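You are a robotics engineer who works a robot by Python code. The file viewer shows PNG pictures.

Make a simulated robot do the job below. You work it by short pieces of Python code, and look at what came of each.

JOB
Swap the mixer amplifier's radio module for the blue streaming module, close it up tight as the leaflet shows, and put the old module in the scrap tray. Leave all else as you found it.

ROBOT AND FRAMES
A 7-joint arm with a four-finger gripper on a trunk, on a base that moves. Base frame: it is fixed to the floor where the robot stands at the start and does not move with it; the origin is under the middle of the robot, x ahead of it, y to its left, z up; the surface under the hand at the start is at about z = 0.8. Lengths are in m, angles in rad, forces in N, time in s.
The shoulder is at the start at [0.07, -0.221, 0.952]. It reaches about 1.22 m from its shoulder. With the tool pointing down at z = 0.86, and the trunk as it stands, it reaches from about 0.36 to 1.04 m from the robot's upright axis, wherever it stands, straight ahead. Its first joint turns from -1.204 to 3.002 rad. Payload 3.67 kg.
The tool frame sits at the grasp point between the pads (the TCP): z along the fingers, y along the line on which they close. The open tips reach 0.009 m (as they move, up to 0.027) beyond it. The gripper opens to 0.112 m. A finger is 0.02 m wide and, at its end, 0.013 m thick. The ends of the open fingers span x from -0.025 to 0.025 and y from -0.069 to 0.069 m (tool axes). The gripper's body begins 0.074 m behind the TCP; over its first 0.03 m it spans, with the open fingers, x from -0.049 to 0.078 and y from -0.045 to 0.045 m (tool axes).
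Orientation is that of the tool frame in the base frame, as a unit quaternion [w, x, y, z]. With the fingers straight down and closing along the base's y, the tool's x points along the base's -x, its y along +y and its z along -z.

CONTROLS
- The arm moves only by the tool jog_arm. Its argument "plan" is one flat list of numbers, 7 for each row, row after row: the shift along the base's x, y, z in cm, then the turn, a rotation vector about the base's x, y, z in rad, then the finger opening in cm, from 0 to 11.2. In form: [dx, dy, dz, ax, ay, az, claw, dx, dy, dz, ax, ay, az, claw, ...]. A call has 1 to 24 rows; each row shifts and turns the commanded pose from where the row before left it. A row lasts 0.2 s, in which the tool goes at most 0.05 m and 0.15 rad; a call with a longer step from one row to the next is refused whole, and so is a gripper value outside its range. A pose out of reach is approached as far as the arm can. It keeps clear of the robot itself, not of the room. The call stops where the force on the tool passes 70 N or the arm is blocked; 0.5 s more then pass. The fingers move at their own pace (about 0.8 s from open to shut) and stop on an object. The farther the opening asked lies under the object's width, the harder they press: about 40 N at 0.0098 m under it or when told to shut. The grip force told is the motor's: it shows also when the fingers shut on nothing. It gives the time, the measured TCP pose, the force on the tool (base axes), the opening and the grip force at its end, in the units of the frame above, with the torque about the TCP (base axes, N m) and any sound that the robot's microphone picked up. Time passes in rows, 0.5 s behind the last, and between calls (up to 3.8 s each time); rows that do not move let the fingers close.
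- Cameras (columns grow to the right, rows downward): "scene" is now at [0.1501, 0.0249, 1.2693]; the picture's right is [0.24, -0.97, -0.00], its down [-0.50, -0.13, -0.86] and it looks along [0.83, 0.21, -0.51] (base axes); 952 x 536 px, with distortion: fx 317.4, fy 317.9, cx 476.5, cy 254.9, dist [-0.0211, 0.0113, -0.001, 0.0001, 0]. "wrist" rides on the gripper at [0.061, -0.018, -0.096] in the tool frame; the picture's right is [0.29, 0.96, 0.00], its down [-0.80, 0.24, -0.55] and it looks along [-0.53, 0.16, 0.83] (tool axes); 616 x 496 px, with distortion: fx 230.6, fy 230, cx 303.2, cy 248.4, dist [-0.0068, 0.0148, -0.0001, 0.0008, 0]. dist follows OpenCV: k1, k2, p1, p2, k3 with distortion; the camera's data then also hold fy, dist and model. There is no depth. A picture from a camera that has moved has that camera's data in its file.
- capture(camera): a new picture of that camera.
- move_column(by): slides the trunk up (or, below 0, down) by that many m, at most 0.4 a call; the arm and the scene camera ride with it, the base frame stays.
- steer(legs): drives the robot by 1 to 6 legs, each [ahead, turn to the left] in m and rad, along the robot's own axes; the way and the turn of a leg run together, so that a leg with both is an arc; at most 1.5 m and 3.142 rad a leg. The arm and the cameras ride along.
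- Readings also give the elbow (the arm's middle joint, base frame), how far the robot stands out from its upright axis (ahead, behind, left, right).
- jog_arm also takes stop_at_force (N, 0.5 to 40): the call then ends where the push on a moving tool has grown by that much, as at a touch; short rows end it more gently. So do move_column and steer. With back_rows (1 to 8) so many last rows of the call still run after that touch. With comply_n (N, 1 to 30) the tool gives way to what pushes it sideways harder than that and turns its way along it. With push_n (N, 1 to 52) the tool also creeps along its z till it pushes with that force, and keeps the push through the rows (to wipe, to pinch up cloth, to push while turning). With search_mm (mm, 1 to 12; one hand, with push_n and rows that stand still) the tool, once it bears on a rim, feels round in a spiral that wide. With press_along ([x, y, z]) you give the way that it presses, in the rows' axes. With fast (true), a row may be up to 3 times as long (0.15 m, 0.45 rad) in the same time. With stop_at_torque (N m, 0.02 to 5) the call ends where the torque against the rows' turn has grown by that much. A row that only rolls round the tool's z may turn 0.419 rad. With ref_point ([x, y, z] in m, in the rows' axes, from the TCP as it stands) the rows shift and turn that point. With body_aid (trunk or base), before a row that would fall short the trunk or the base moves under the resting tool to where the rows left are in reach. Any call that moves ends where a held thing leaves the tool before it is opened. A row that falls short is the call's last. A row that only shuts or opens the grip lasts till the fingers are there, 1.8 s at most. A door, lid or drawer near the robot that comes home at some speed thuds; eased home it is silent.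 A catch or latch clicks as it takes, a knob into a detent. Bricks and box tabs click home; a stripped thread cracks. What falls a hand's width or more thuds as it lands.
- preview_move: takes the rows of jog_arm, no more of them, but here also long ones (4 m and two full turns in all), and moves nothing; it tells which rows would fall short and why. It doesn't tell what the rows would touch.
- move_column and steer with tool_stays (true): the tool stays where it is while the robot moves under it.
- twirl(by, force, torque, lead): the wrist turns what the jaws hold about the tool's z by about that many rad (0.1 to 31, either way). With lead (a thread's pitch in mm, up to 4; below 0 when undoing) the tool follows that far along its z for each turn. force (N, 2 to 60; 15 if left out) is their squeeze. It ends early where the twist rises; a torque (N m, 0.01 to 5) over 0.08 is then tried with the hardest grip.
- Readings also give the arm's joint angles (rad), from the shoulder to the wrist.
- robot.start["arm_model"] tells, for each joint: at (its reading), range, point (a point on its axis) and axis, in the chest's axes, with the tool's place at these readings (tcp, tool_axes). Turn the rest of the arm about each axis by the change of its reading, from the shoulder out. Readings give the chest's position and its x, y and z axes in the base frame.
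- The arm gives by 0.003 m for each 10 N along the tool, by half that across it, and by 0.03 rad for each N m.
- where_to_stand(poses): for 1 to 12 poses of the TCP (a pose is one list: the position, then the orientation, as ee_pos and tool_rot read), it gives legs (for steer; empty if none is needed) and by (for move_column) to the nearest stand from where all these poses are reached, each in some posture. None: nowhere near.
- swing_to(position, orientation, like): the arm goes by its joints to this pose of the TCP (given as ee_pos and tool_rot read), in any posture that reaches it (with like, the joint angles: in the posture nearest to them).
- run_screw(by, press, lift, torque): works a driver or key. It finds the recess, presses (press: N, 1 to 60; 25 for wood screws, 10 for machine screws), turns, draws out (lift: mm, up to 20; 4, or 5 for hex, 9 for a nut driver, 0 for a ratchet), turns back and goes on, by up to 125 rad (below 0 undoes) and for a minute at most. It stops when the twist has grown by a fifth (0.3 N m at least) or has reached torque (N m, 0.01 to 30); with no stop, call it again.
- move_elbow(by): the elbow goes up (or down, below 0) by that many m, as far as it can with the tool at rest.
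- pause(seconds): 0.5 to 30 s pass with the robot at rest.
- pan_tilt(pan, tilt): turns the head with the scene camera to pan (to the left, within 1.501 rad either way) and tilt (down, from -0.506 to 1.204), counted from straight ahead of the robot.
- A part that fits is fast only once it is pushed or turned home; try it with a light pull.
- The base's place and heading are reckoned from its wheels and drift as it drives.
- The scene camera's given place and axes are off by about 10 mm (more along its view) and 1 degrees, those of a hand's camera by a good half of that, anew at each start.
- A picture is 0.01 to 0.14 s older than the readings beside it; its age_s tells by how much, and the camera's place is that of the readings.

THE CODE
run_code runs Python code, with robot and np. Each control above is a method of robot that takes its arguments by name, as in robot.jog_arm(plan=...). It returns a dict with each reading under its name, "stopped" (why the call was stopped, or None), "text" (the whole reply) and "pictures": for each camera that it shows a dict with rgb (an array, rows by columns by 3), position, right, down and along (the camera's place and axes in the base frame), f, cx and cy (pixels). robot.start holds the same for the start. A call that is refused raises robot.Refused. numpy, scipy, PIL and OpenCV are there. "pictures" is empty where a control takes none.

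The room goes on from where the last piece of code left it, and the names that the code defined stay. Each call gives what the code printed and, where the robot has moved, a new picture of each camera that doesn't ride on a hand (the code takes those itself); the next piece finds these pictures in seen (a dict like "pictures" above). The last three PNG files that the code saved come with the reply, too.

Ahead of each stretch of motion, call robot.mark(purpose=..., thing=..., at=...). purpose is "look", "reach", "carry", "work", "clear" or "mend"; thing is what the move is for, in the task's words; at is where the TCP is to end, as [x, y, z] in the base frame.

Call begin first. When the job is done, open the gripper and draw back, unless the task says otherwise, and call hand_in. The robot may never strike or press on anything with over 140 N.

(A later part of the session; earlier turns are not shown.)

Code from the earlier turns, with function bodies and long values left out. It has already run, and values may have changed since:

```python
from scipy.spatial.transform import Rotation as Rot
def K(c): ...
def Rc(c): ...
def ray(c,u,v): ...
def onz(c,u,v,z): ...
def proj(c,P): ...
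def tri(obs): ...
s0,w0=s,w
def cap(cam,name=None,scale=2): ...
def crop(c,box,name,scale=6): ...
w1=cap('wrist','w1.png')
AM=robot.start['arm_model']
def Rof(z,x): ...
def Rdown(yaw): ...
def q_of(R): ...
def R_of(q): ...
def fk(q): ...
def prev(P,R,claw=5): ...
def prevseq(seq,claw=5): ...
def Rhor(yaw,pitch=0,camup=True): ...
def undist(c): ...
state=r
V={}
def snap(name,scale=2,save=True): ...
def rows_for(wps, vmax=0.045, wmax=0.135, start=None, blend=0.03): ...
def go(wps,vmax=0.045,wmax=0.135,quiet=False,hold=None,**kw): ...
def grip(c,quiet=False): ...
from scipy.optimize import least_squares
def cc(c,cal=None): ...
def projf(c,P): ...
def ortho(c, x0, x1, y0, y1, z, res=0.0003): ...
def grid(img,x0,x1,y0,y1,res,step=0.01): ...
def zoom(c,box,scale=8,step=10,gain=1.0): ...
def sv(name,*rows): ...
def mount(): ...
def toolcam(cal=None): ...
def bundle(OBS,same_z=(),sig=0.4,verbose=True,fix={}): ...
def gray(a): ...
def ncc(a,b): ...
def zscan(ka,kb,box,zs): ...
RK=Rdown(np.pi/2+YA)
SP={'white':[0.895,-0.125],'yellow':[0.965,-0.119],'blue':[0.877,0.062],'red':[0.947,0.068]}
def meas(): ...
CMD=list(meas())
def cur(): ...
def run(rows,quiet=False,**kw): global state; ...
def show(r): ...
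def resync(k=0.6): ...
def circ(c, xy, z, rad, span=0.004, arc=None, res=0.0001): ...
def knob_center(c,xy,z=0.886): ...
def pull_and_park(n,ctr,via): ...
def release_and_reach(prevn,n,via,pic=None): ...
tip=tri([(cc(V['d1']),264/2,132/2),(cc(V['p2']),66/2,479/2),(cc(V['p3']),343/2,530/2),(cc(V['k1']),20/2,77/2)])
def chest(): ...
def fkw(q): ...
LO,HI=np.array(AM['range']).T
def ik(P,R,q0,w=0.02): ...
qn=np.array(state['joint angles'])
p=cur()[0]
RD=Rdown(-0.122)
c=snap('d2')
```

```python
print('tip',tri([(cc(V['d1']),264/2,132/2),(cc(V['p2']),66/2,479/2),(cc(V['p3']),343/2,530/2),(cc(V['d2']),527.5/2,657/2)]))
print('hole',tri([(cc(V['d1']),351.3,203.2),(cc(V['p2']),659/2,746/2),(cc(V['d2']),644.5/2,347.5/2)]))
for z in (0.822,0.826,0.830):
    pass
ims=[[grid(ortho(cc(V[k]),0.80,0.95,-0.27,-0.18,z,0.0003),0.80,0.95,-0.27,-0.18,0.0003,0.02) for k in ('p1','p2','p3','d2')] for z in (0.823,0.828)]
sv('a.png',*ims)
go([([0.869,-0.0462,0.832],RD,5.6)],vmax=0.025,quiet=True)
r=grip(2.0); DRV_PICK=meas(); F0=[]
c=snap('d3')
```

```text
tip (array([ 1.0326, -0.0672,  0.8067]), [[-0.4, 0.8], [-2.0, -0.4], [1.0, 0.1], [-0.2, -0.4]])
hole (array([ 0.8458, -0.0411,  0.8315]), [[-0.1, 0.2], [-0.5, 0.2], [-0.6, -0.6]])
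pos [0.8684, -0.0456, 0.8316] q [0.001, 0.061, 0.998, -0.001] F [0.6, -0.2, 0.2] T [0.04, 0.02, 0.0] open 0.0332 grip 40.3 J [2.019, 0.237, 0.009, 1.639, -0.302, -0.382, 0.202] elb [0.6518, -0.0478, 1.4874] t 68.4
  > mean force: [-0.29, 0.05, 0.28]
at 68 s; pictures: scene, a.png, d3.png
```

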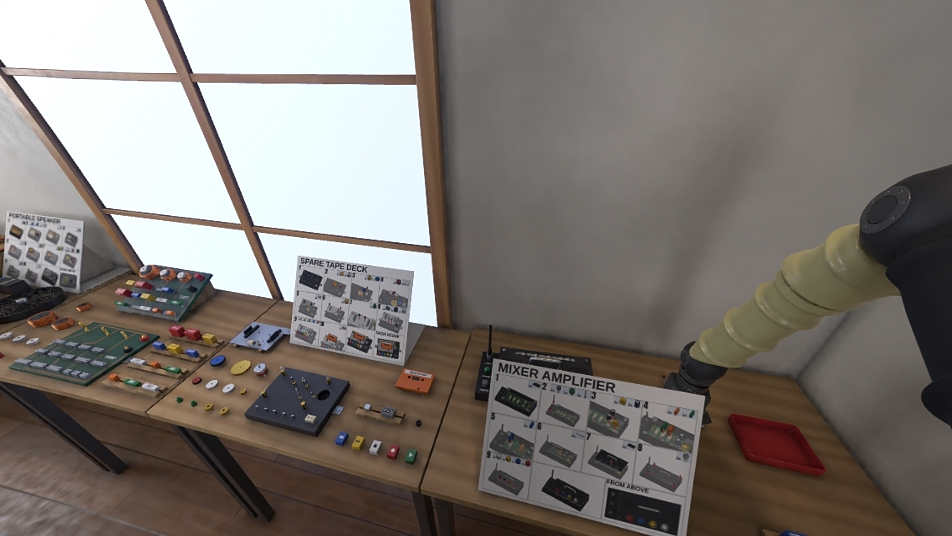

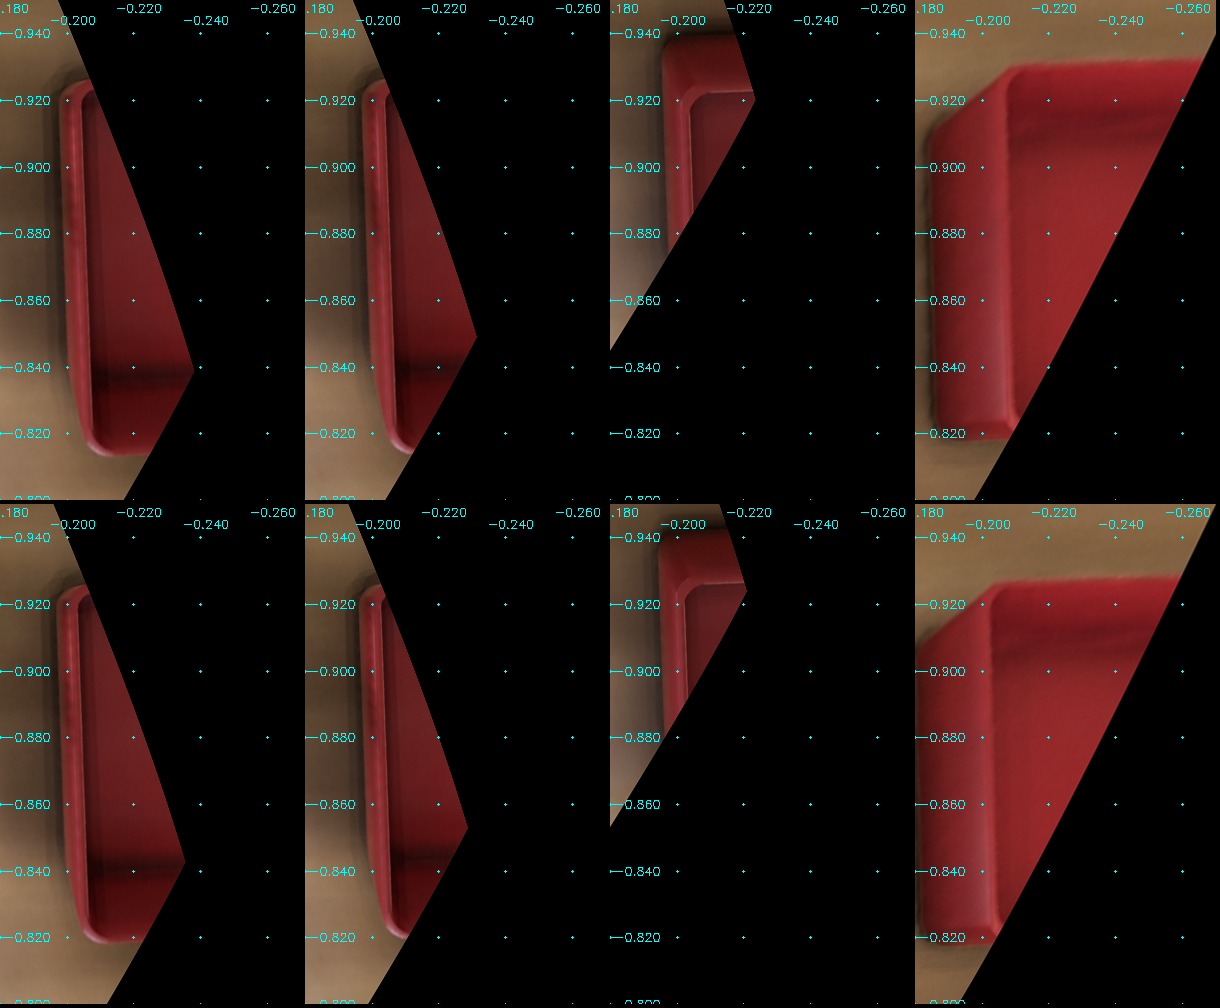

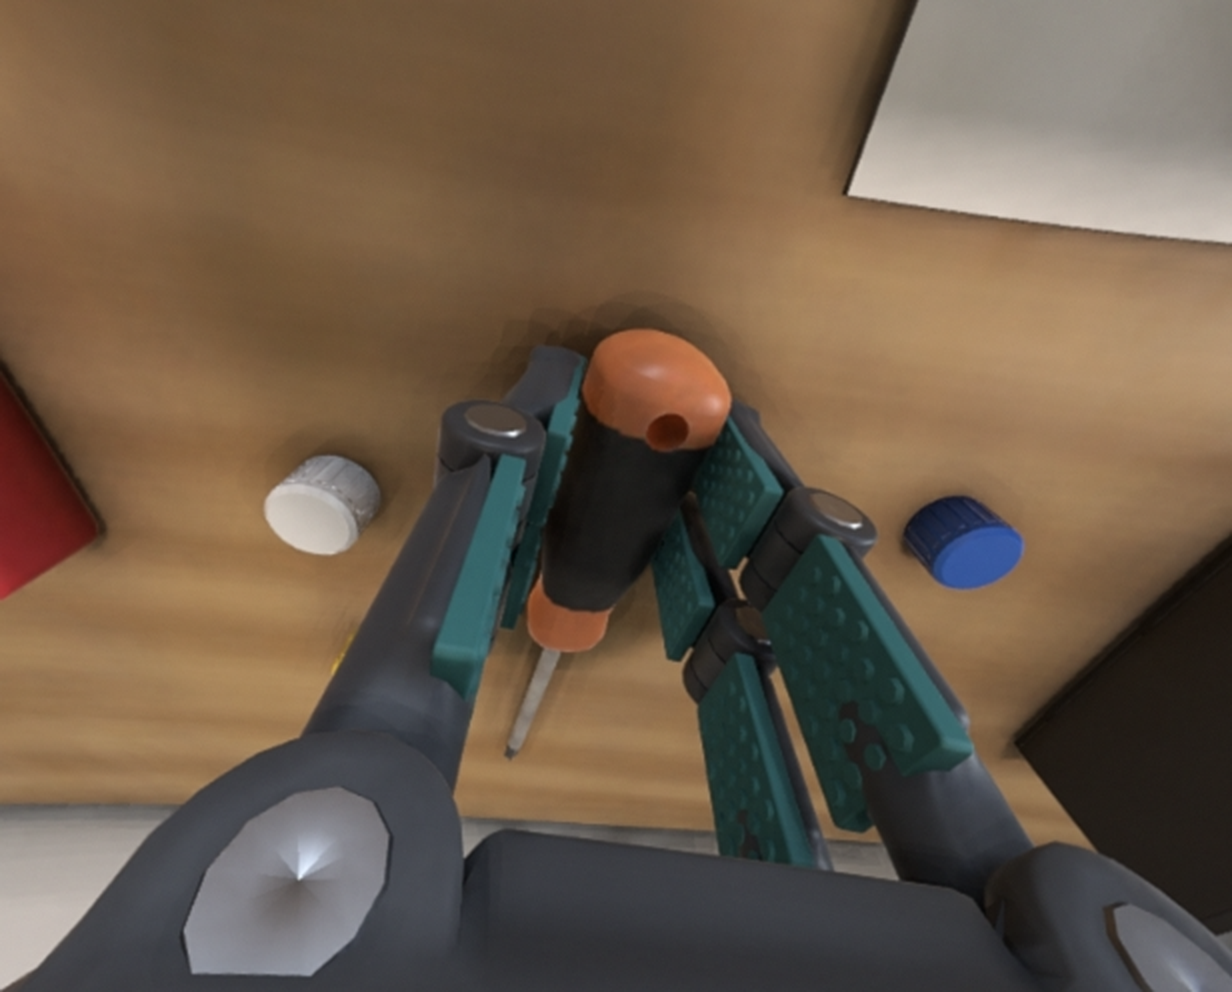

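```python
def Ry(a): return Rot.from_rotvec([0,a,0]).as_matrix()
def Rz(a): return Rot.from_rotvec([0,0,a]).as_matrix()
YT=0.04
RT=Rz(YT)@Ry(np.radians(3.4))@Rdown(0)
ax=Rz(YT)@Ry(np.radians(6.4))@np.array([1.,0,0])
rimpt=np.array([0.824,-0.318,0.843])
PTRAY=rimpt-ax*0.004-RT[:,2]*0.0165; print(PTRAY)
robot.mark(purpose='carry',thing='screwdriver',at=list(PTRAY))
go([([0.869,-0.05,0.885],RD,2.0),([0.84,-0.22,0.905],Rdown(-0.02),2.0),(PTRAY+[0,0,0.025],RT,2.0)]); resync()
c=snap('d4')
sv('a.png',grid(ortho(cc(c),0.76,0.96,-0.38,-0.19,0.828,0.00025),0.76,0.96,-0.38,-0.19,0.00025,0.01))
```

```text
[ 0.821  -0.3181  0.8599]
pos [0.8206, -0.3188, 0.8849] q [-0.028, -0.021, 0.999, 0.001] F [-0.3, 0.4, -0.7] T [0.03, 0.04, 0.02] open 0.0332 grip 39.8 J [2.14, 0.648, -0.087, 1.508, -0.494, -0.63, -0.216] elb [0.5519, -0.2483, 1.4922] t 70.7
at 71 s; pictures: scene, d4.png, a.png
```

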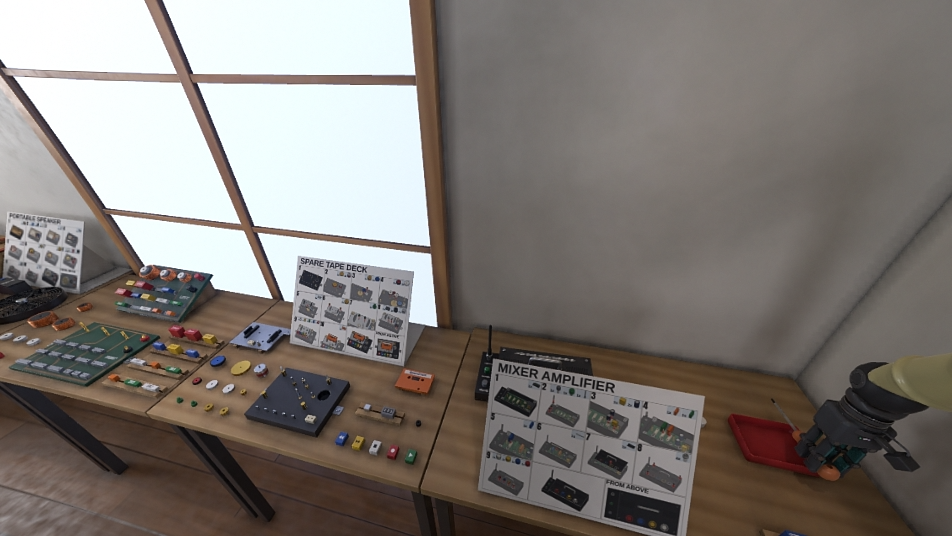

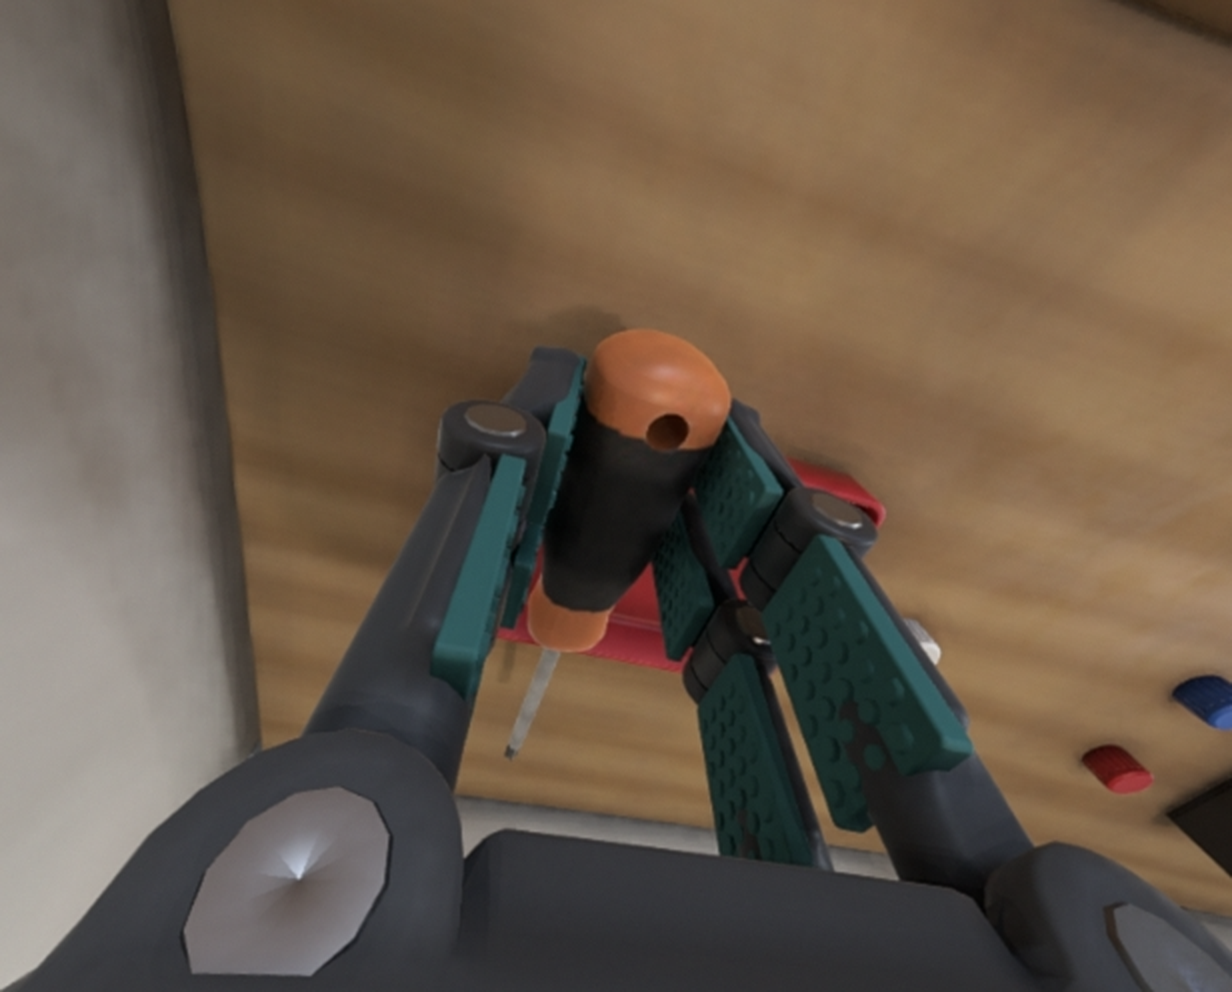

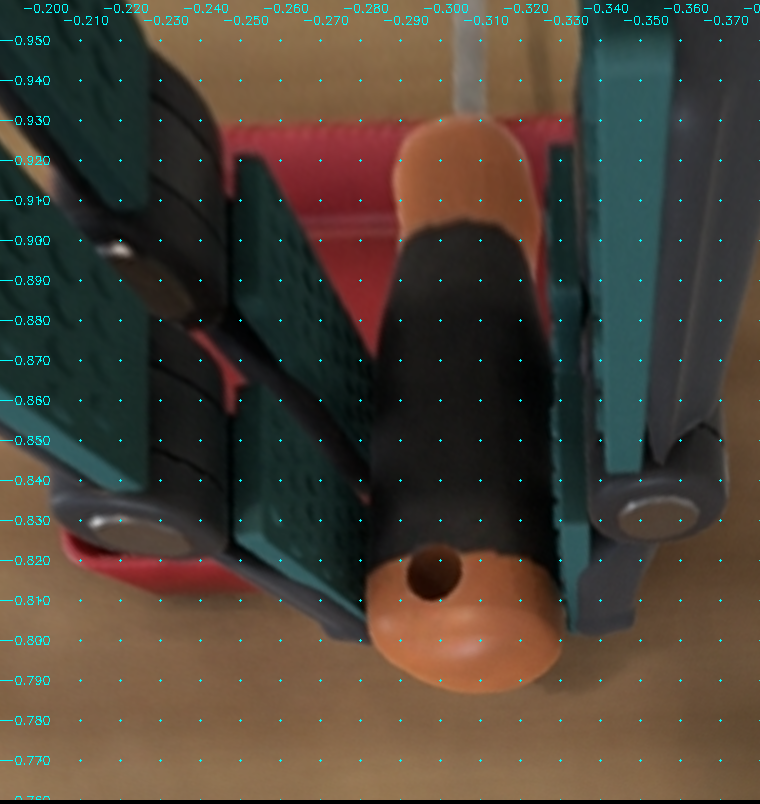

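```python
go([(PTRAY+[0,0,0.007],RT,2.0)],vmax=0.012,quiet=True)
r=run([[0,0,-0.15,0,0,0,2.0]]*10,stop_at_force=2.5)
DRV_TRAY=meas()
c=snap('d5')
```

```text
pos [0.8207, -0.3167, 0.8614] q [-0.028, -0.021, 0.999, 0.001] F [0.6, 0.7, 0.1] T [0.01, 0.04, 0.01] open 0.0332 grip 39.5 J [2.093, 0.651, -0.072, 1.487, -0.489, -0.609, -0.222] elb [0.5588, -0.2462, 1.4737] t 73.2
  > stopped in row 5: the force on the tool changed by as much as was asked; the commanded pose now lies on the row's line, as far along as the tool got
at 73 s; pictures: scene, d5.png
```

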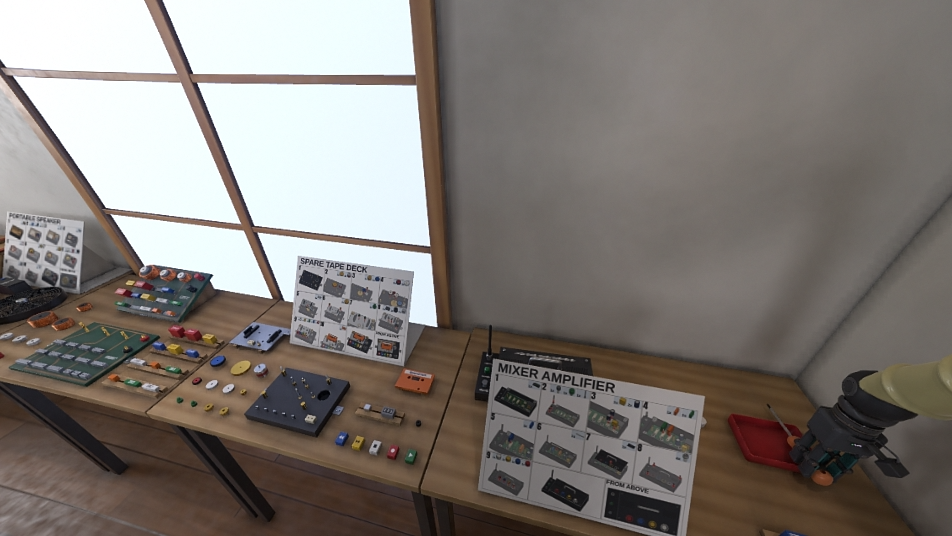

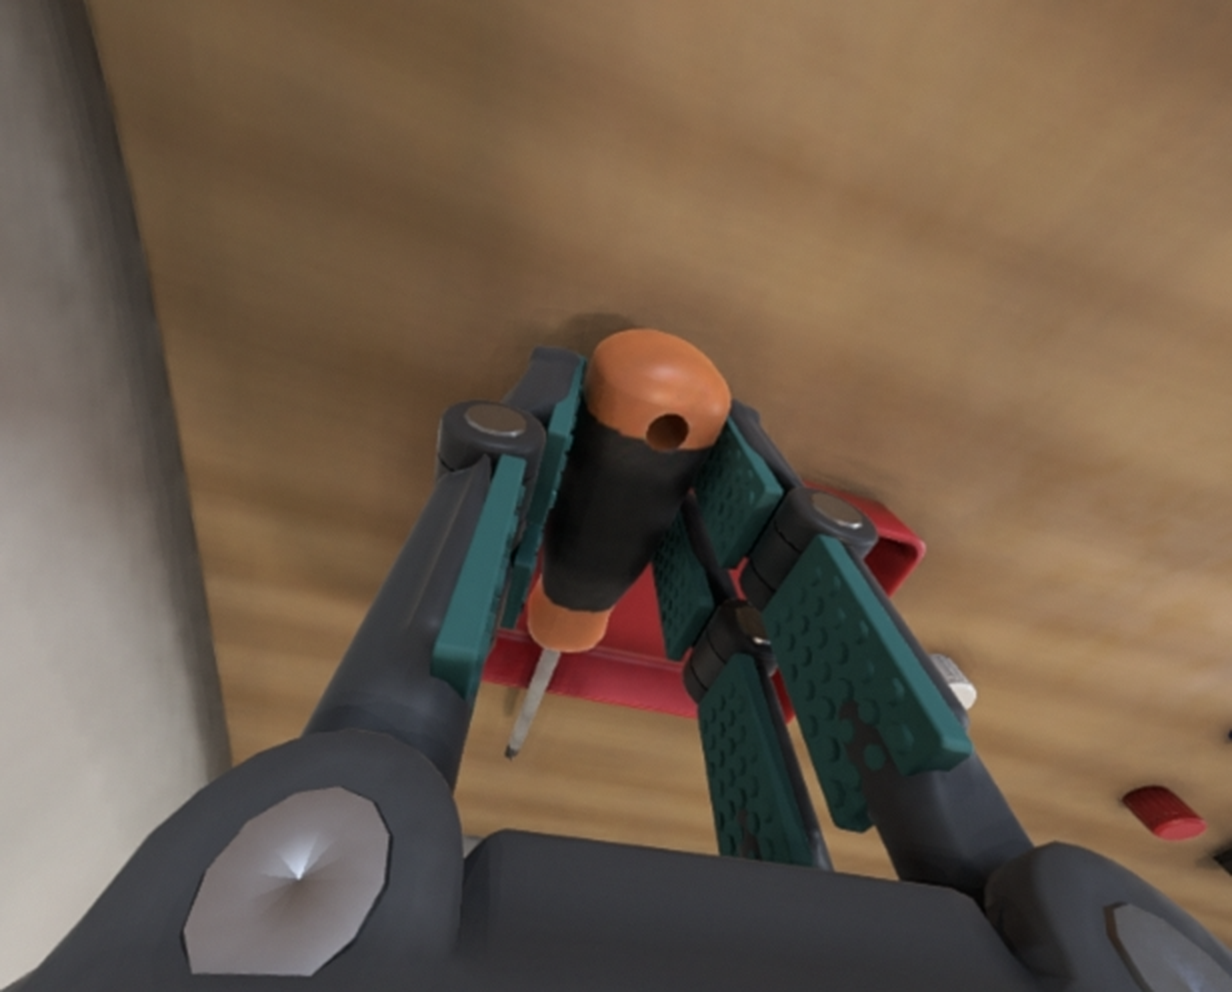

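```python
robot.mark(purpose='clear',thing='screwdriver',at=list(PTRAY+[0,0,0.05]))
run([[0]*6+[3.0],[0]*6+[3.5],[0]*6+[4.0]])
c=snap('d6')
# plan the swing to the in-line pose (no motion)
qn=np.array(state['joint angles'])
RI=Rhor(YT,np.radians(7.5))
qe,e=ik(np.array([0.72,-0.323,0.885]),RI,[1.85,0.8,-0.2,1.8,2.25,-1.45,0]);qs,_=ik(PTRAY+[0,0,0.06],RT,qn)
print(qs,qe,e)
for t in np.linspace(0,1,9):
    p,R,pts=fkw(qs+(qe-qs)*t);print(round(t,2),p,R[:,2].round(2),R[:,0].round(2),pts[5].round(3),pts[3].round(2))
```

```text
pos [0.8202, -0.3166, 0.8615] q [-0.026, -0.02, 0.999, -0.002] F [0.3, -0.9, 0.7] T [-0.02, 0.03, 0.0] open 0.0398 grip 0.0 J [2.093, 0.646, -0.077, 1.492, -0.49, -0.602, -0.216] elb [0.5652, -0.2418, 1.4773] t 74.5
  > mean force: [-0.17, 0.1, -0.13]
[ 2.2063  0.6358 -0.1158  1.5325 -0.4903 -0.6649 -0.2151] [ 1.9545  0.8301 -0.3282  1.9111  2.2372 -1.5217 -0.0443] 3.7164546712066764e-05
0.0 [ 0.821  -0.3181  0.9199] [-0.06 -0.   -1.  ] [-1.   -0.04  0.06] [ 0.834 -0.318  1.141] [ 0.54 -0.24  1.52]
0.12 [ 0.7624 -0.2666  0.8897] [-0.17  0.26 -0.95] [-0.94  0.24  0.23] [ 0.799 -0.325  1.1  ] [ 0.54 -0.25  1.5 ]
0.25 [ 0.7252 -0.2132  0.8786] [-0.17  0.53 -0.83] [-0.78  0.44  0.44] [ 0.762 -0.331  1.062] [ 0.54 -0.27  1.48]
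0.38 [ 0.7116 -0.1701  0.8812] [-0.05  0.75 -0.66] [-0.56  0.53  0.64] [ 0.722 -0.336  1.028] [ 0.54 -0.28  1.47]
0.5 [ 0.7178 -0.148   0.8903] [ 0.17  0.86 -0.48] [-0.31  0.51  0.8 ] [ 0.68  -0.338  0.997] [ 0.54 -0.29  1.45]
0.62 [ 0.7344 -0.154   0.8983] [ 0.44  0.84 -0.33] [-0.1   0.41  0.91] [ 0.637 -0.339  0.971] [ 0.53 -0.3   1.44]
0.75 [ 0.7487 -0.1892  0.9002] [ 0.71  0.67 -0.21] [0.05 0.26 0.97] [ 0.592 -0.338  0.948] [ 0.53 -0.31  1.42]
0.88 [ 0.7473 -0.2488  0.8949] [ 0.91  0.39 -0.15] [0.12 0.11 0.99] [ 0.547 -0.336  0.929] [ 0.52 -0.31  1.41]
1.0 [ 0.72  -0.323  0.885] [ 0.99  0.04 -0.13] [0.13 0.01 0.99] [ 0.501 -0.332  0.914] [ 0.52 -0.32  1.4 ]
at 75 s; pictures: scene, d6.png
```

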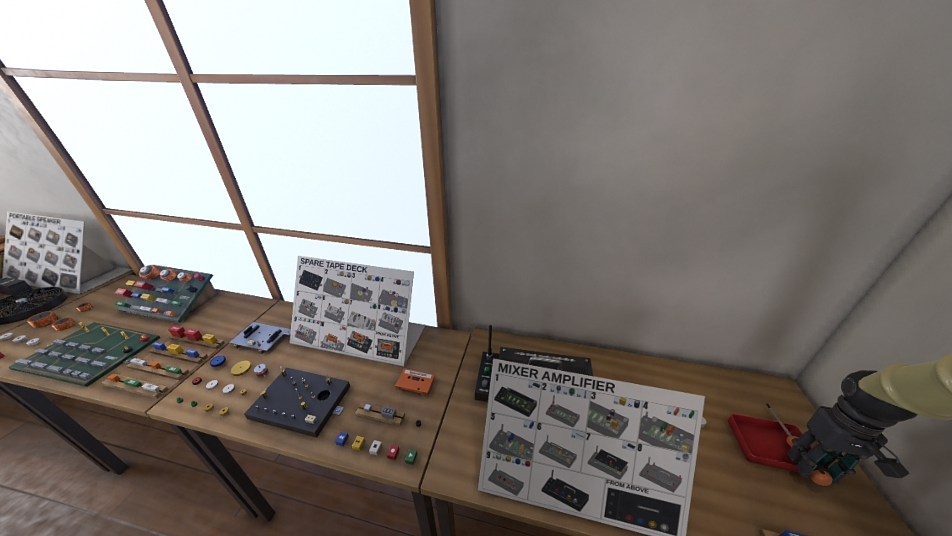

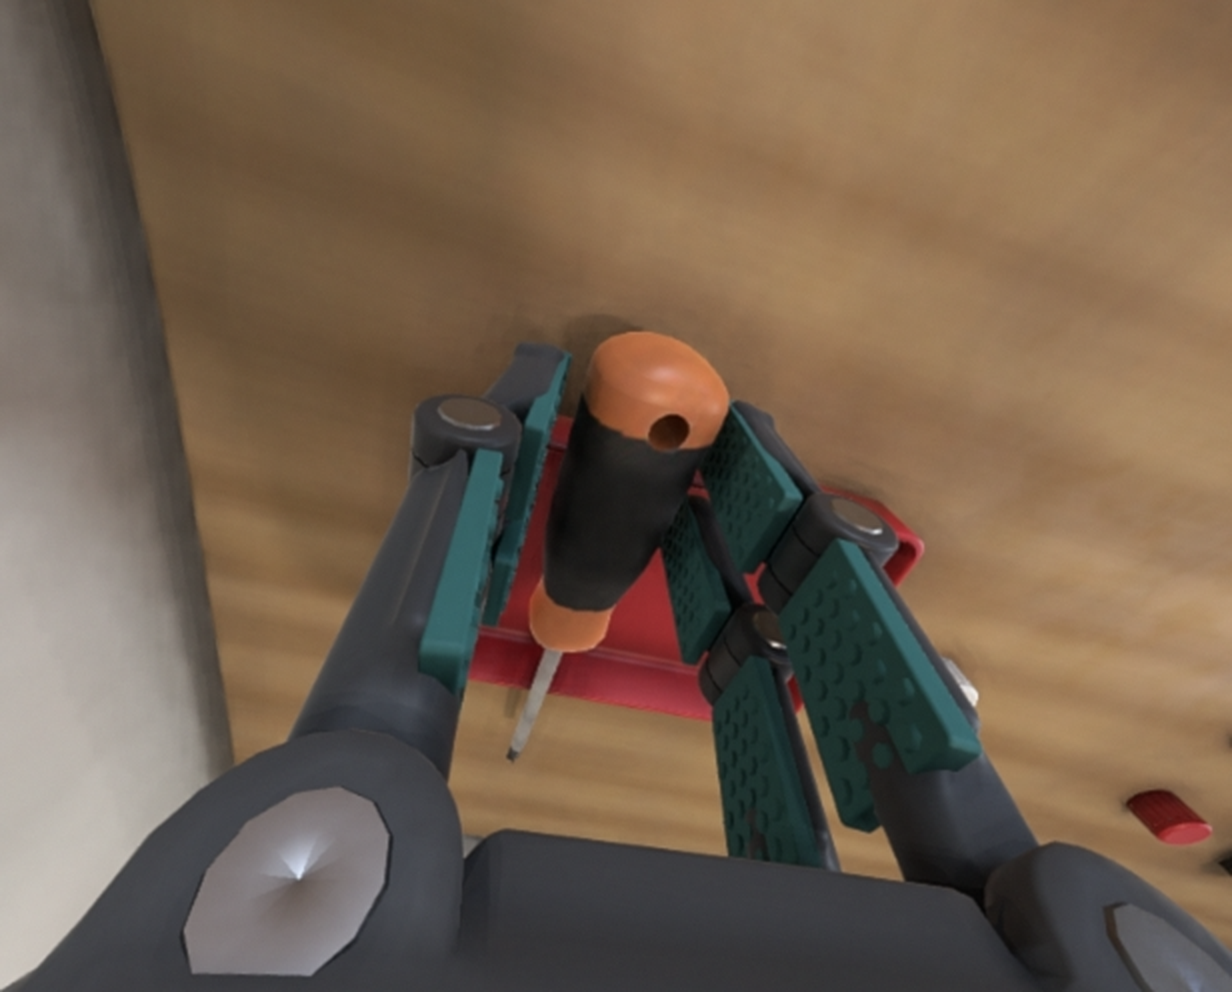

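```python
from scipy.interpolate import PchipInterpolator as Pch
def wrist_path(ts,Ps,Ws,qa,qb,n=16):
    fp=Pch(ts,np.array(Ps));fw=Pch(ts,np.array(Ws));out=[]
    for t in np.linspace(0,1,n+1)[1:]:
        qr=qa[:4]+(qb[:4]-qa[:4])*t
        s=least_squares(lambda x:np.r_[(fkw(np.r_[x,fw(t)])[0]-fp(t))*30,(x-qr)*0.3],qr)
        q=np.r_[s.x,fw(t)];out.append((fp(t),fkw(q)[1],q))
    return out
RI=Rhor(YT,np.radians(7.2))
PB=np.array([0.727,-0.3215,0.864])
qs,_=ik(PTRAY+[0,0,0.055],RT,qn); qe,e=ik(PB,RI,qe)
path=wrist_path([0,0.35,0.7,1],[PTRAY+[0,0,0.055],[0.775,-0.29,0.93],[0.735,-0.30,0.905],PB],[qs[4:],[0.6,-0.45,-0.2],[1.85,-0.9,-0.1],qe[4:]],qs,qe)
for P,R,q in path[::2]: print(P,R[:,2].round(2),q.round(2),fkw(q)[2][5].round(2),fkw(q)[2][3].round(2))
SWING=[(PTRAY+[0,0,0.055],RT)]+[(P,R) for P,R,q in path[:-1]]+[(PB,RI)]
rows=rows_for([(P,R,5.2) for P,R in SWING],wmax=0.14); print(len(rows))
pv=robot.preview_move(plan=[float(x) for r_ in rows[:24] for x in r_]); print(pv['text'])
```

```text
[ 0.8123 -0.3101  0.9204] [ 0.02  0.08 -1.  ] [ 2.24  0.65 -0.16  1.58 -0.31 -0.58 -0.21] [ 0.81 -0.33  1.14] [ 0.53 -0.25  1.53]
[ 0.7956 -0.2971  0.9273] [ 0.15  0.2  -0.97] [ 2.3   0.66 -0.25  1.67  0.07 -0.48 -0.21] [ 0.76 -0.34  1.14] [ 0.51 -0.26  1.54]
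[ 0.7796 -0.2904  0.9299] [ 0.25  0.28 -0.93] [ 2.34  0.67 -0.32  1.74  0.48 -0.45 -0.2 ] [ 0.72 -0.35  1.13] [ 0.5  -0.26  1.55]
[ 0.7634 -0.2909  0.9276] [ 0.37  0.34 -0.86] [ 2.35  0.68 -0.39  1.79  0.93 -0.49 -0.18] [ 0.68 -0.37  1.12] [ 0.49 -0.27  1.55]
[ 0.7468 -0.2945  0.9183] [ 0.57  0.37 -0.73] [ 2.32  0.72 -0.46  1.85  1.44 -0.67 -0.14] [ 0.62 -0.38  1.08] [ 0.49 -0.29  1.53]
[ 0.7356 -0.2995  0.9062] [ 0.77  0.3  -0.57] [ 2.26  0.78 -0.47  1.92  1.82 -0.88 -0.1 ] [ 0.57 -0.36  1.03] [ 0.48 -0.31  1.5 ]
[ 0.7306 -0.3062  0.8923] [ 0.9   0.18 -0.4 ] [ 2.17  0.84 -0.41  1.94  2.05 -1.1  -0.08] [ 0.53 -0.35  0.98] [ 0.48 -0.33  1.46]
[ 0.7275 -0.3159  0.8742] [ 0.97  0.06 -0.22] [ 2.    0.86 -0.31  1.92  2.21 -1.37 -0.06] [ 0.51 -0.33  0.92] [ 0.5  -0.33  1.4 ]
27
every row is in reach
at 75 s; pictures: scene
```

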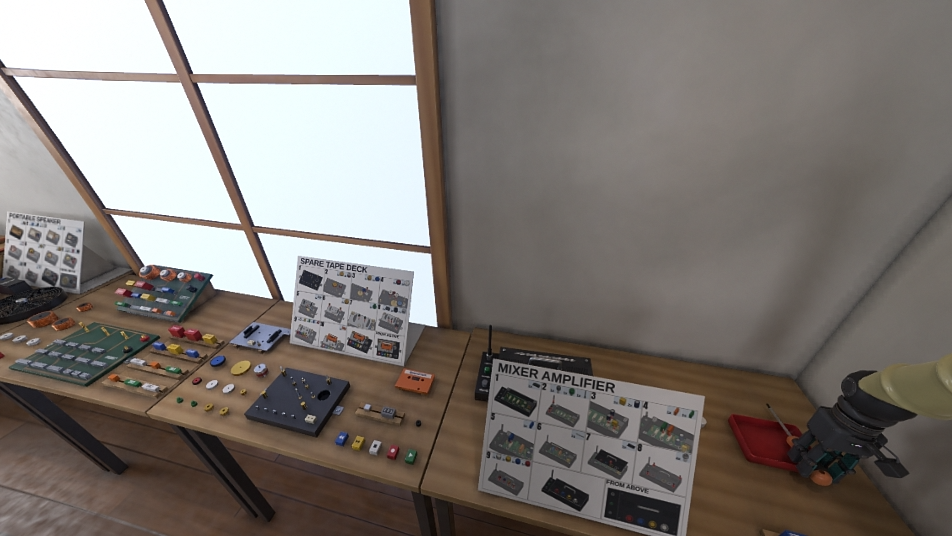

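```python
print('frame foot',tri([(cc(w0),369/2,122/2),(cc(w1),430/2,141/2)]),'door/frame',tri([(cc(w0),366/2,72/2),(cc(w1),429/2,104/2)]))
print('table right edge',onz(cc(V['d6']),46,2,0.801),onz(cc(V['d6']),116,360,0.801))
path=wrist_path([0,0.35,0.7,1],[PTRAY+[0,0,0.055],[0.775,-0.265,0.93],[0.735,-0.28,0.912],PB],[qs[4:],[0.6,-0.45,-0.2],[1.85,-0.9,-0.1],qe[4:]],qs,qe)
SWING=[(PTRAY+[0,0,0.055],RT)]+[(P,R) for P,R,q in path[:-1]]+[(PB,RI)]
rows=rows_for([(P,R,5.2) for P,R in SWING],wmax=0.14); print(len(rows))
pv=robot.preview_move(plan=[float(x) for r_ in rows[:24] for x in r_]); print(pv['text'])
assert 'every row' in pv['text']
robot.mark(purpose='reach',thing='screwdriver, from behind',at=[0.797,-0.319,0.847])
r=run(rows[:19]); rest=rows[19:]
c=snap('d7')
```

```text
frame foot (array([ 0.5976, -0.4279,  0.0653]), [[-0.0, -0.2], [-0.0, 0.2]]) door/frame (array([ 0.5294, -0.445 ,  0.0337]), [[0.0, -0.6], [-0.1, 0.4]])
table right edge [ 0.7665 -0.4574  0.801 ] [ 1.0352 -0.4483  0.801 ]
27
every row is in reach
pos [0.7513, -0.2692, 0.9237] q [-0.01, 0.748, 0.569, 0.342] F [-0.2, 0.2, -1.0] T [-0.01, 0.02, 0.01] open 0.0517 grip 0.1 J [2.55, 1.094, -0.248, 1.857, 0.305, -0.271, 0.579] elb [0.3474, -0.3981, 1.4728] t 78.5
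  > the forearm leant on something, up to 26 N
  > stops so far: 1
  > stopped in row 18: the arm was blocked; the commanded pose is now the measured one
at 78 s; pictures: scene, d7.png
```

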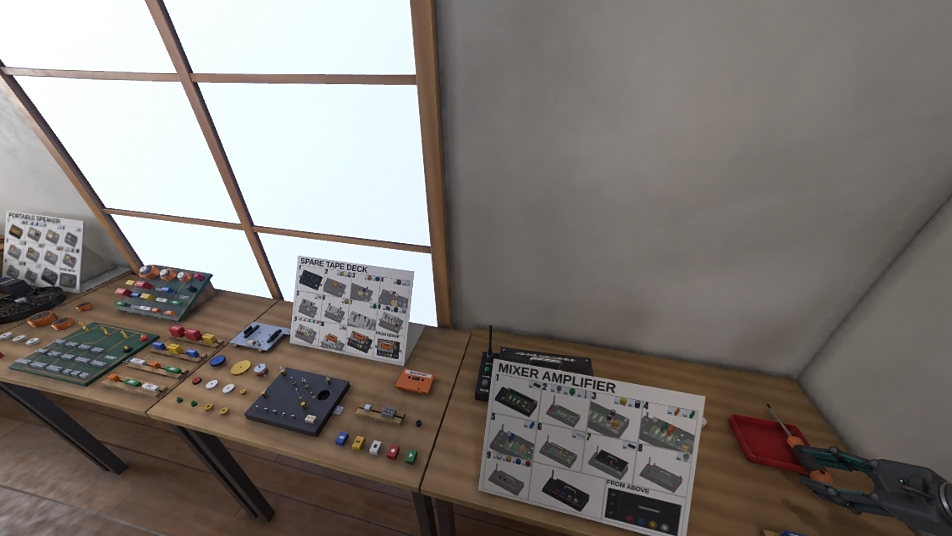

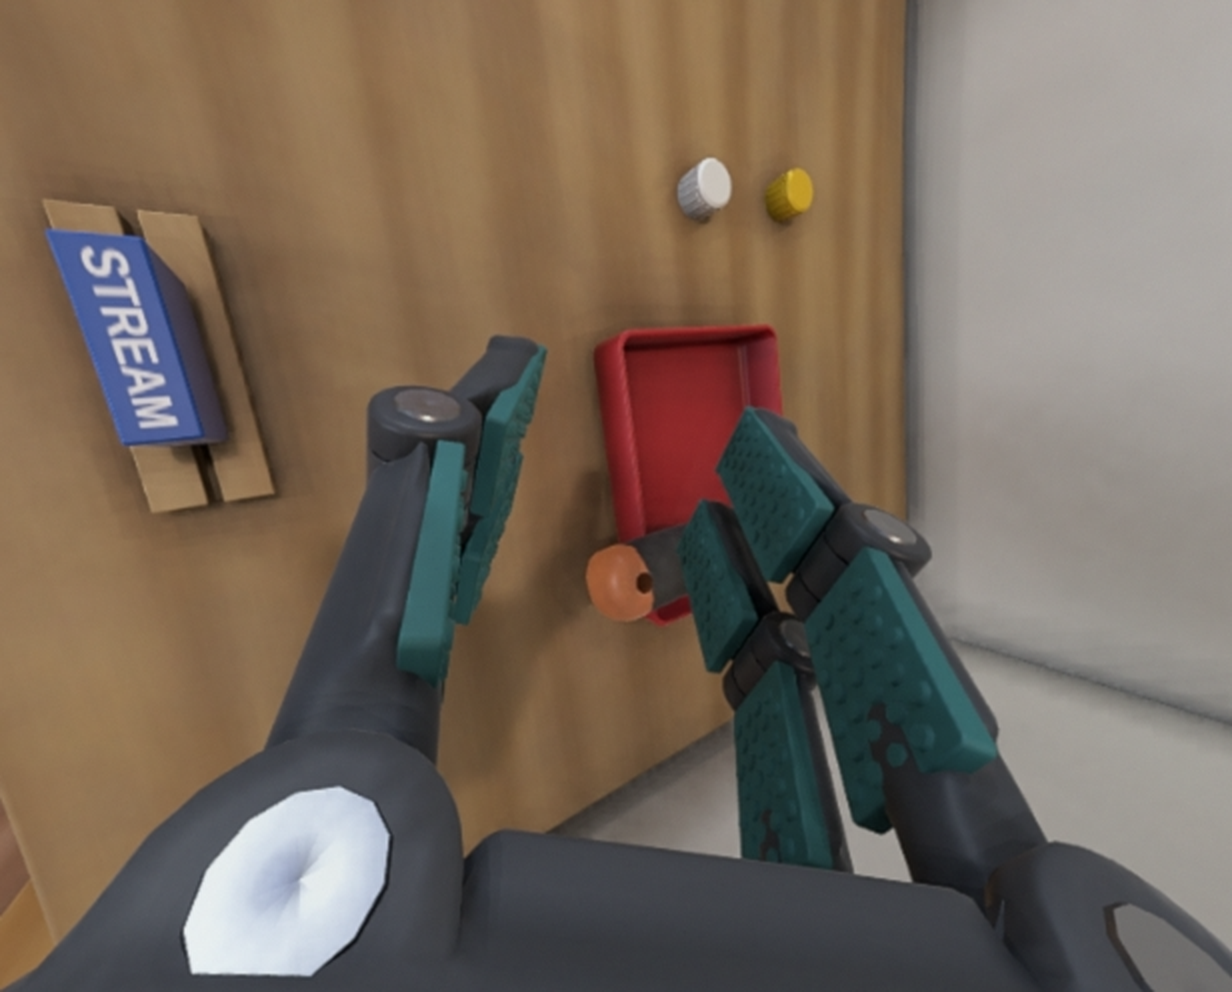

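```python
qn=np.array(state['joint angles'])
def ik_elb(P,R,q0,ey):
    def f(q):
        p,Rr,pts=fkw(q);return np.r_[(p-P)*10,Rot.from_matrix(Rr@R.T).as_rotvec()*2,(pts[3][1]-ey)*2,(q-q0)*0.005]
    s=least_squares(f,np.clip(q0,LO+1e-3,HI-1e-3),bounds=(LO,HI));return s.x
def swingcheck(qa,qb,n=9):
    for t in np.linspace(0,1,n):
        p,R,pts=fkw(qa+(qb-qa)*t);print(round(t,2),'tcp',p.round(3),'z',R[:,2].round(2),'wrist',pts[5].round(3),'elb',pts[3].round(2))
PB2=np.array([0.725,-0.3215,0.90])
for ey in (-0.2,-0.26):
    q=ik_elb(PB2,RI,qe,ey);print(q.round(2)); swingcheck(qn,q)
print(ik_elb(np.array([0.797,-0.319,0.847]),RI,qe,-0.24).round(2))
```

```text
[ 1.82  0.51 -0.5   1.93  2.49 -1.77  0.22]
0.0 tcp [ 0.752 -0.27   0.923] z [ 0.5   0.4  -0.77] wrist [ 0.641 -0.359  1.093] elb [ 0.35 -0.4   1.47]
0.12 tcp [ 0.718 -0.237  0.906] z [ 0.42  0.54 -0.73] wrist [ 0.626 -0.357  1.068] elb [ 0.38 -0.38  1.48]
0.25 tcp [ 0.701 -0.212  0.9  ] z [ 0.41  0.64 -0.65] wrist [ 0.61  -0.354  1.044] elb [ 0.42 -0.36  1.48]
0.38 tcp [ 0.7   -0.2    0.899] z [ 0.48  0.68 -0.55] wrist [ 0.594 -0.351  1.021] elb [ 0.46 -0.34  1.48]
0.5 tcp [ 0.709 -0.203  0.898] z [ 0.6   0.65 -0.46] wrist [ 0.576 -0.348  1.   ] elb [ 0.49 -0.31  1.47]
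0.62 tcp [ 0.722 -0.222  0.895] z [ 0.74  0.56 -0.39] wrist [ 0.559 -0.345  0.98 ] elb [ 0.53 -0.29  1.46]
0.75 tcp [ 0.732 -0.252  0.892] z [ 0.86  0.4  -0.32] wrist [ 0.541 -0.341  0.962] elb [ 0.57 -0.26  1.44]
0.88 tcp [ 0.733 -0.288  0.893] z [ 0.95  0.22 -0.23] wrist [ 0.523 -0.336  0.944] elb [ 0.6  -0.23  1.41]
1.0 tcp [ 0.725 -0.321  0.9  ] z [ 0.99  0.04 -0.13] wrist [ 0.505 -0.33   0.928] elb [ 0.62 -0.2   1.38]
[ 1.9   0.66 -0.42  1.93  2.36 -1.65  0.09]
0.0 tcp [ 0.752 -0.27   0.923] z [ 0.5   0.4  -0.77] wrist [ 0.641 -0.359  1.093] elb [ 0.35 -0.4   1.47]
0.12 tcp [ 0.723 -0.236  0.908] z [ 0.43  0.54 -0.72] wrist [ 0.627 -0.356  1.069] elb [ 0.37 -0.38  1.48]
0.25 tcp [ 0.708 -0.211  0.904] z [ 0.43  0.64 -0.64] wrist [ 0.613 -0.353  1.045] elb [ 0.4  -0.37  1.48]
0.38 tcp [ 0.706 -0.197  0.905] z [ 0.5   0.69 -0.53] wrist [ 0.597 -0.349  1.023] elb [ 0.43 -0.35  1.48]
0.5 tcp [ 0.714 -0.198  0.906] z [ 0.61  0.67 -0.43] wrist [ 0.58  -0.346  1.002] elb [ 0.46 -0.34  1.47]
0.62 tcp [ 0.726 -0.214  0.905] z [ 0.74  0.58 -0.35] wrist [ 0.562 -0.342  0.982] elb [ 0.49 -0.32  1.46]
0.75 tcp [ 0.734 -0.243  0.901] z [ 0.86  0.43 -0.28] wrist [ 0.544 -0.339  0.963] elb [ 0.52 -0.3   1.44]
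0.88 tcp [ 0.735 -0.281  0.899] z [ 0.95  0.24 -0.21] wrist [ 0.525 -0.335  0.945] elb [ 0.55 -0.28  1.42]
1.0 tcp [ 0.725 -0.321  0.9  ] z [ 0.99  0.04 -0.13] wrist [ 0.505 -0.33   0.928] elb [ 0.58 -0.26  1.4 ]
[ 1.77  0.62 -0.3   1.74  2.44 -1.56  0.13]
at 78 s; pictures: none, as the robot has not moved
```

```python
def swing(P,R,like):
    global state
    r=robot.swing_to(position=[float(x) for x in P],orientation=q_of(R),like=[float(x) for x in like]); state=r
    CMD[:]=[np.array(P,float),R] if not r['stopped'] else list(meas()); show(r); return r
QIN=ik_elb(PB2,RI,qe,-0.21)
robot.mark(purpose='mend',thing='screwdriver, from behind (elbow off the door)',at=list(PB2))
r=swing(PB2,RI,QIN); resync()
c=snap('d8')
```

```text
pos [0.7252, -0.3216, 0.9001] q [-0.016, 0.75, 0.015, 0.661] F [-0.3, -0.6, 0.0] T [0.01, -0.01, -0.02] open 0.0517 grip 0.0 J [1.866, 0.599, -0.457, 1.923, 2.405, -1.705, 0.143] elb [0.5986, -0.2366, 1.3915] t 83.0
  > the forearm leant on something, up to 10 N
  > stops so far: 1
at 83 s; pictures: scene, d8.png
```

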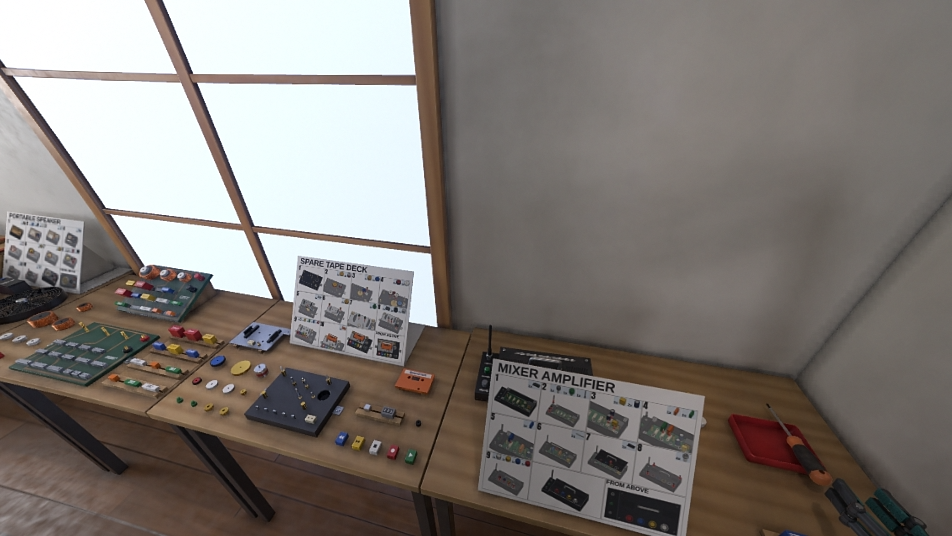

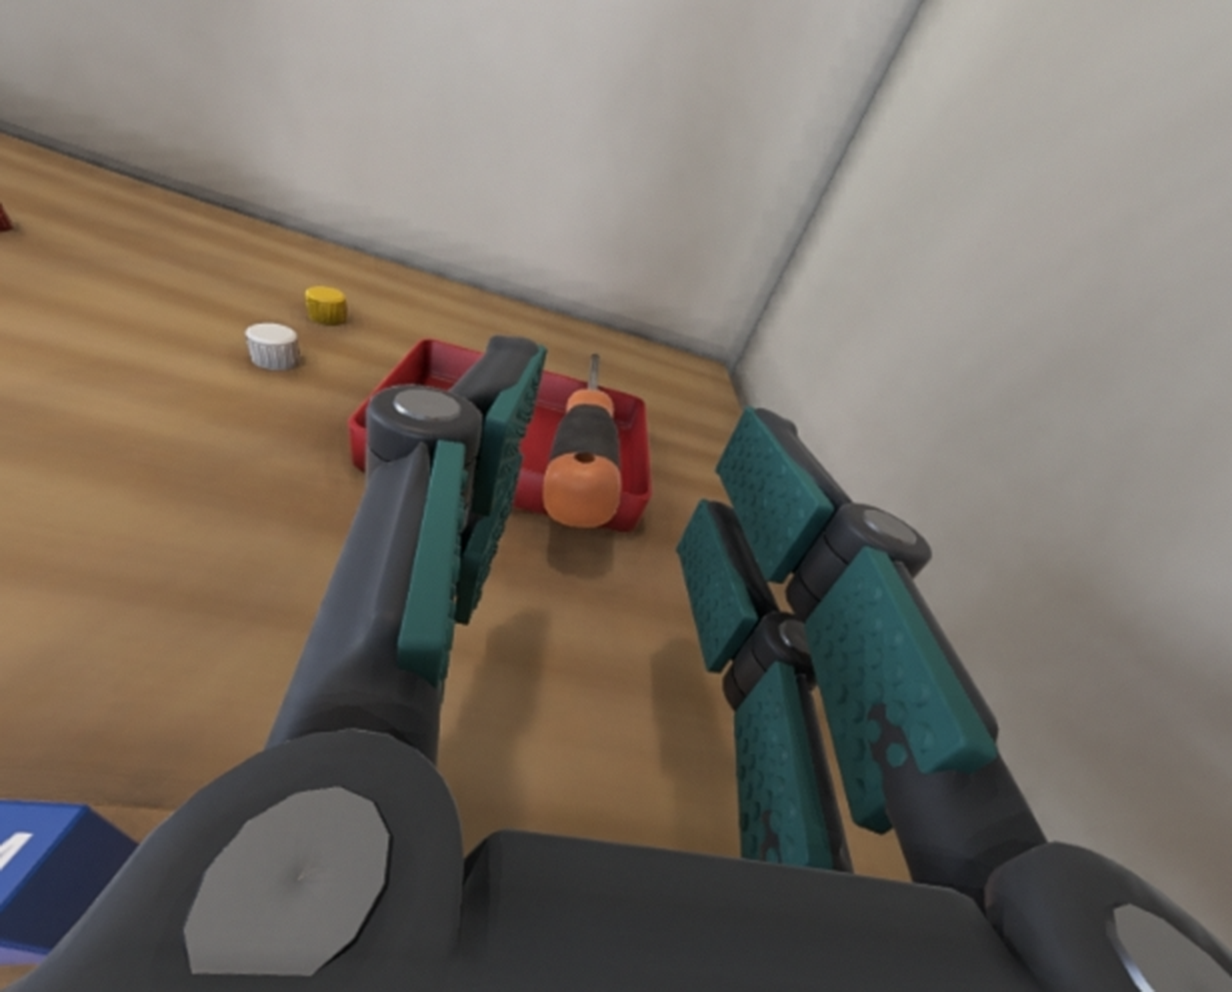

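```python
sv('a.png',[zoom(V['d8'],(260,165,335,275),8,gain=1.3),zoom(V['d7'],(285,255,355,320),8,gain=1.3)])
sv('b.png',zoom(V['d6'],(240,155,380,390),5,gain=1.3))
print('hole',tri([(cc(V['d6']),669/2-.25,431/2-.25),(cc(V['d7']),643.5/2-.25,583/2-.25),(cc(V['d8']),584/2-.25,458/2-.25)]))
print('tip',tri([(cc(V['d6']),511.5/2-.25,760/2-.25),(cc(V['d8']),595/2-.25,354/2-.25)]))
print('mod BR top',tri([(cc(V['d7']),203/2,440/2),(cc(V['d8']),83/2,806/2)]))
print('mod corners',[onz(cc(V['d7']),u/2,v/2,0.85) for u,v in((46,229),(140,237),(203,440),(121,445))])
```

```text
hole (array([ 0.7984, -0.3146,  0.8597]), [[-0.3, -0.2], [-0.0, 0.0], [-0.1, -0.1]])
tip (array([ 0.993 , -0.3106,  0.821 ]), [[-0.4, -0.8], [-0.2, -0.5]])
mod BR top (array([ 0.6689, -0.2413,  0.8498]), [[-1.5, -0.6], [3.0, -1.6]])
mod corners [array([ 0.6531, -0.1928,  0.85  ]), array([ 0.6678, -0.1922,  0.85  ]), array([ 0.6694, -0.2417,  0.85  ]), array([ 0.6542, -0.2414,  0.85  ])]
at 83 s; pictures: a.png, b.png
```

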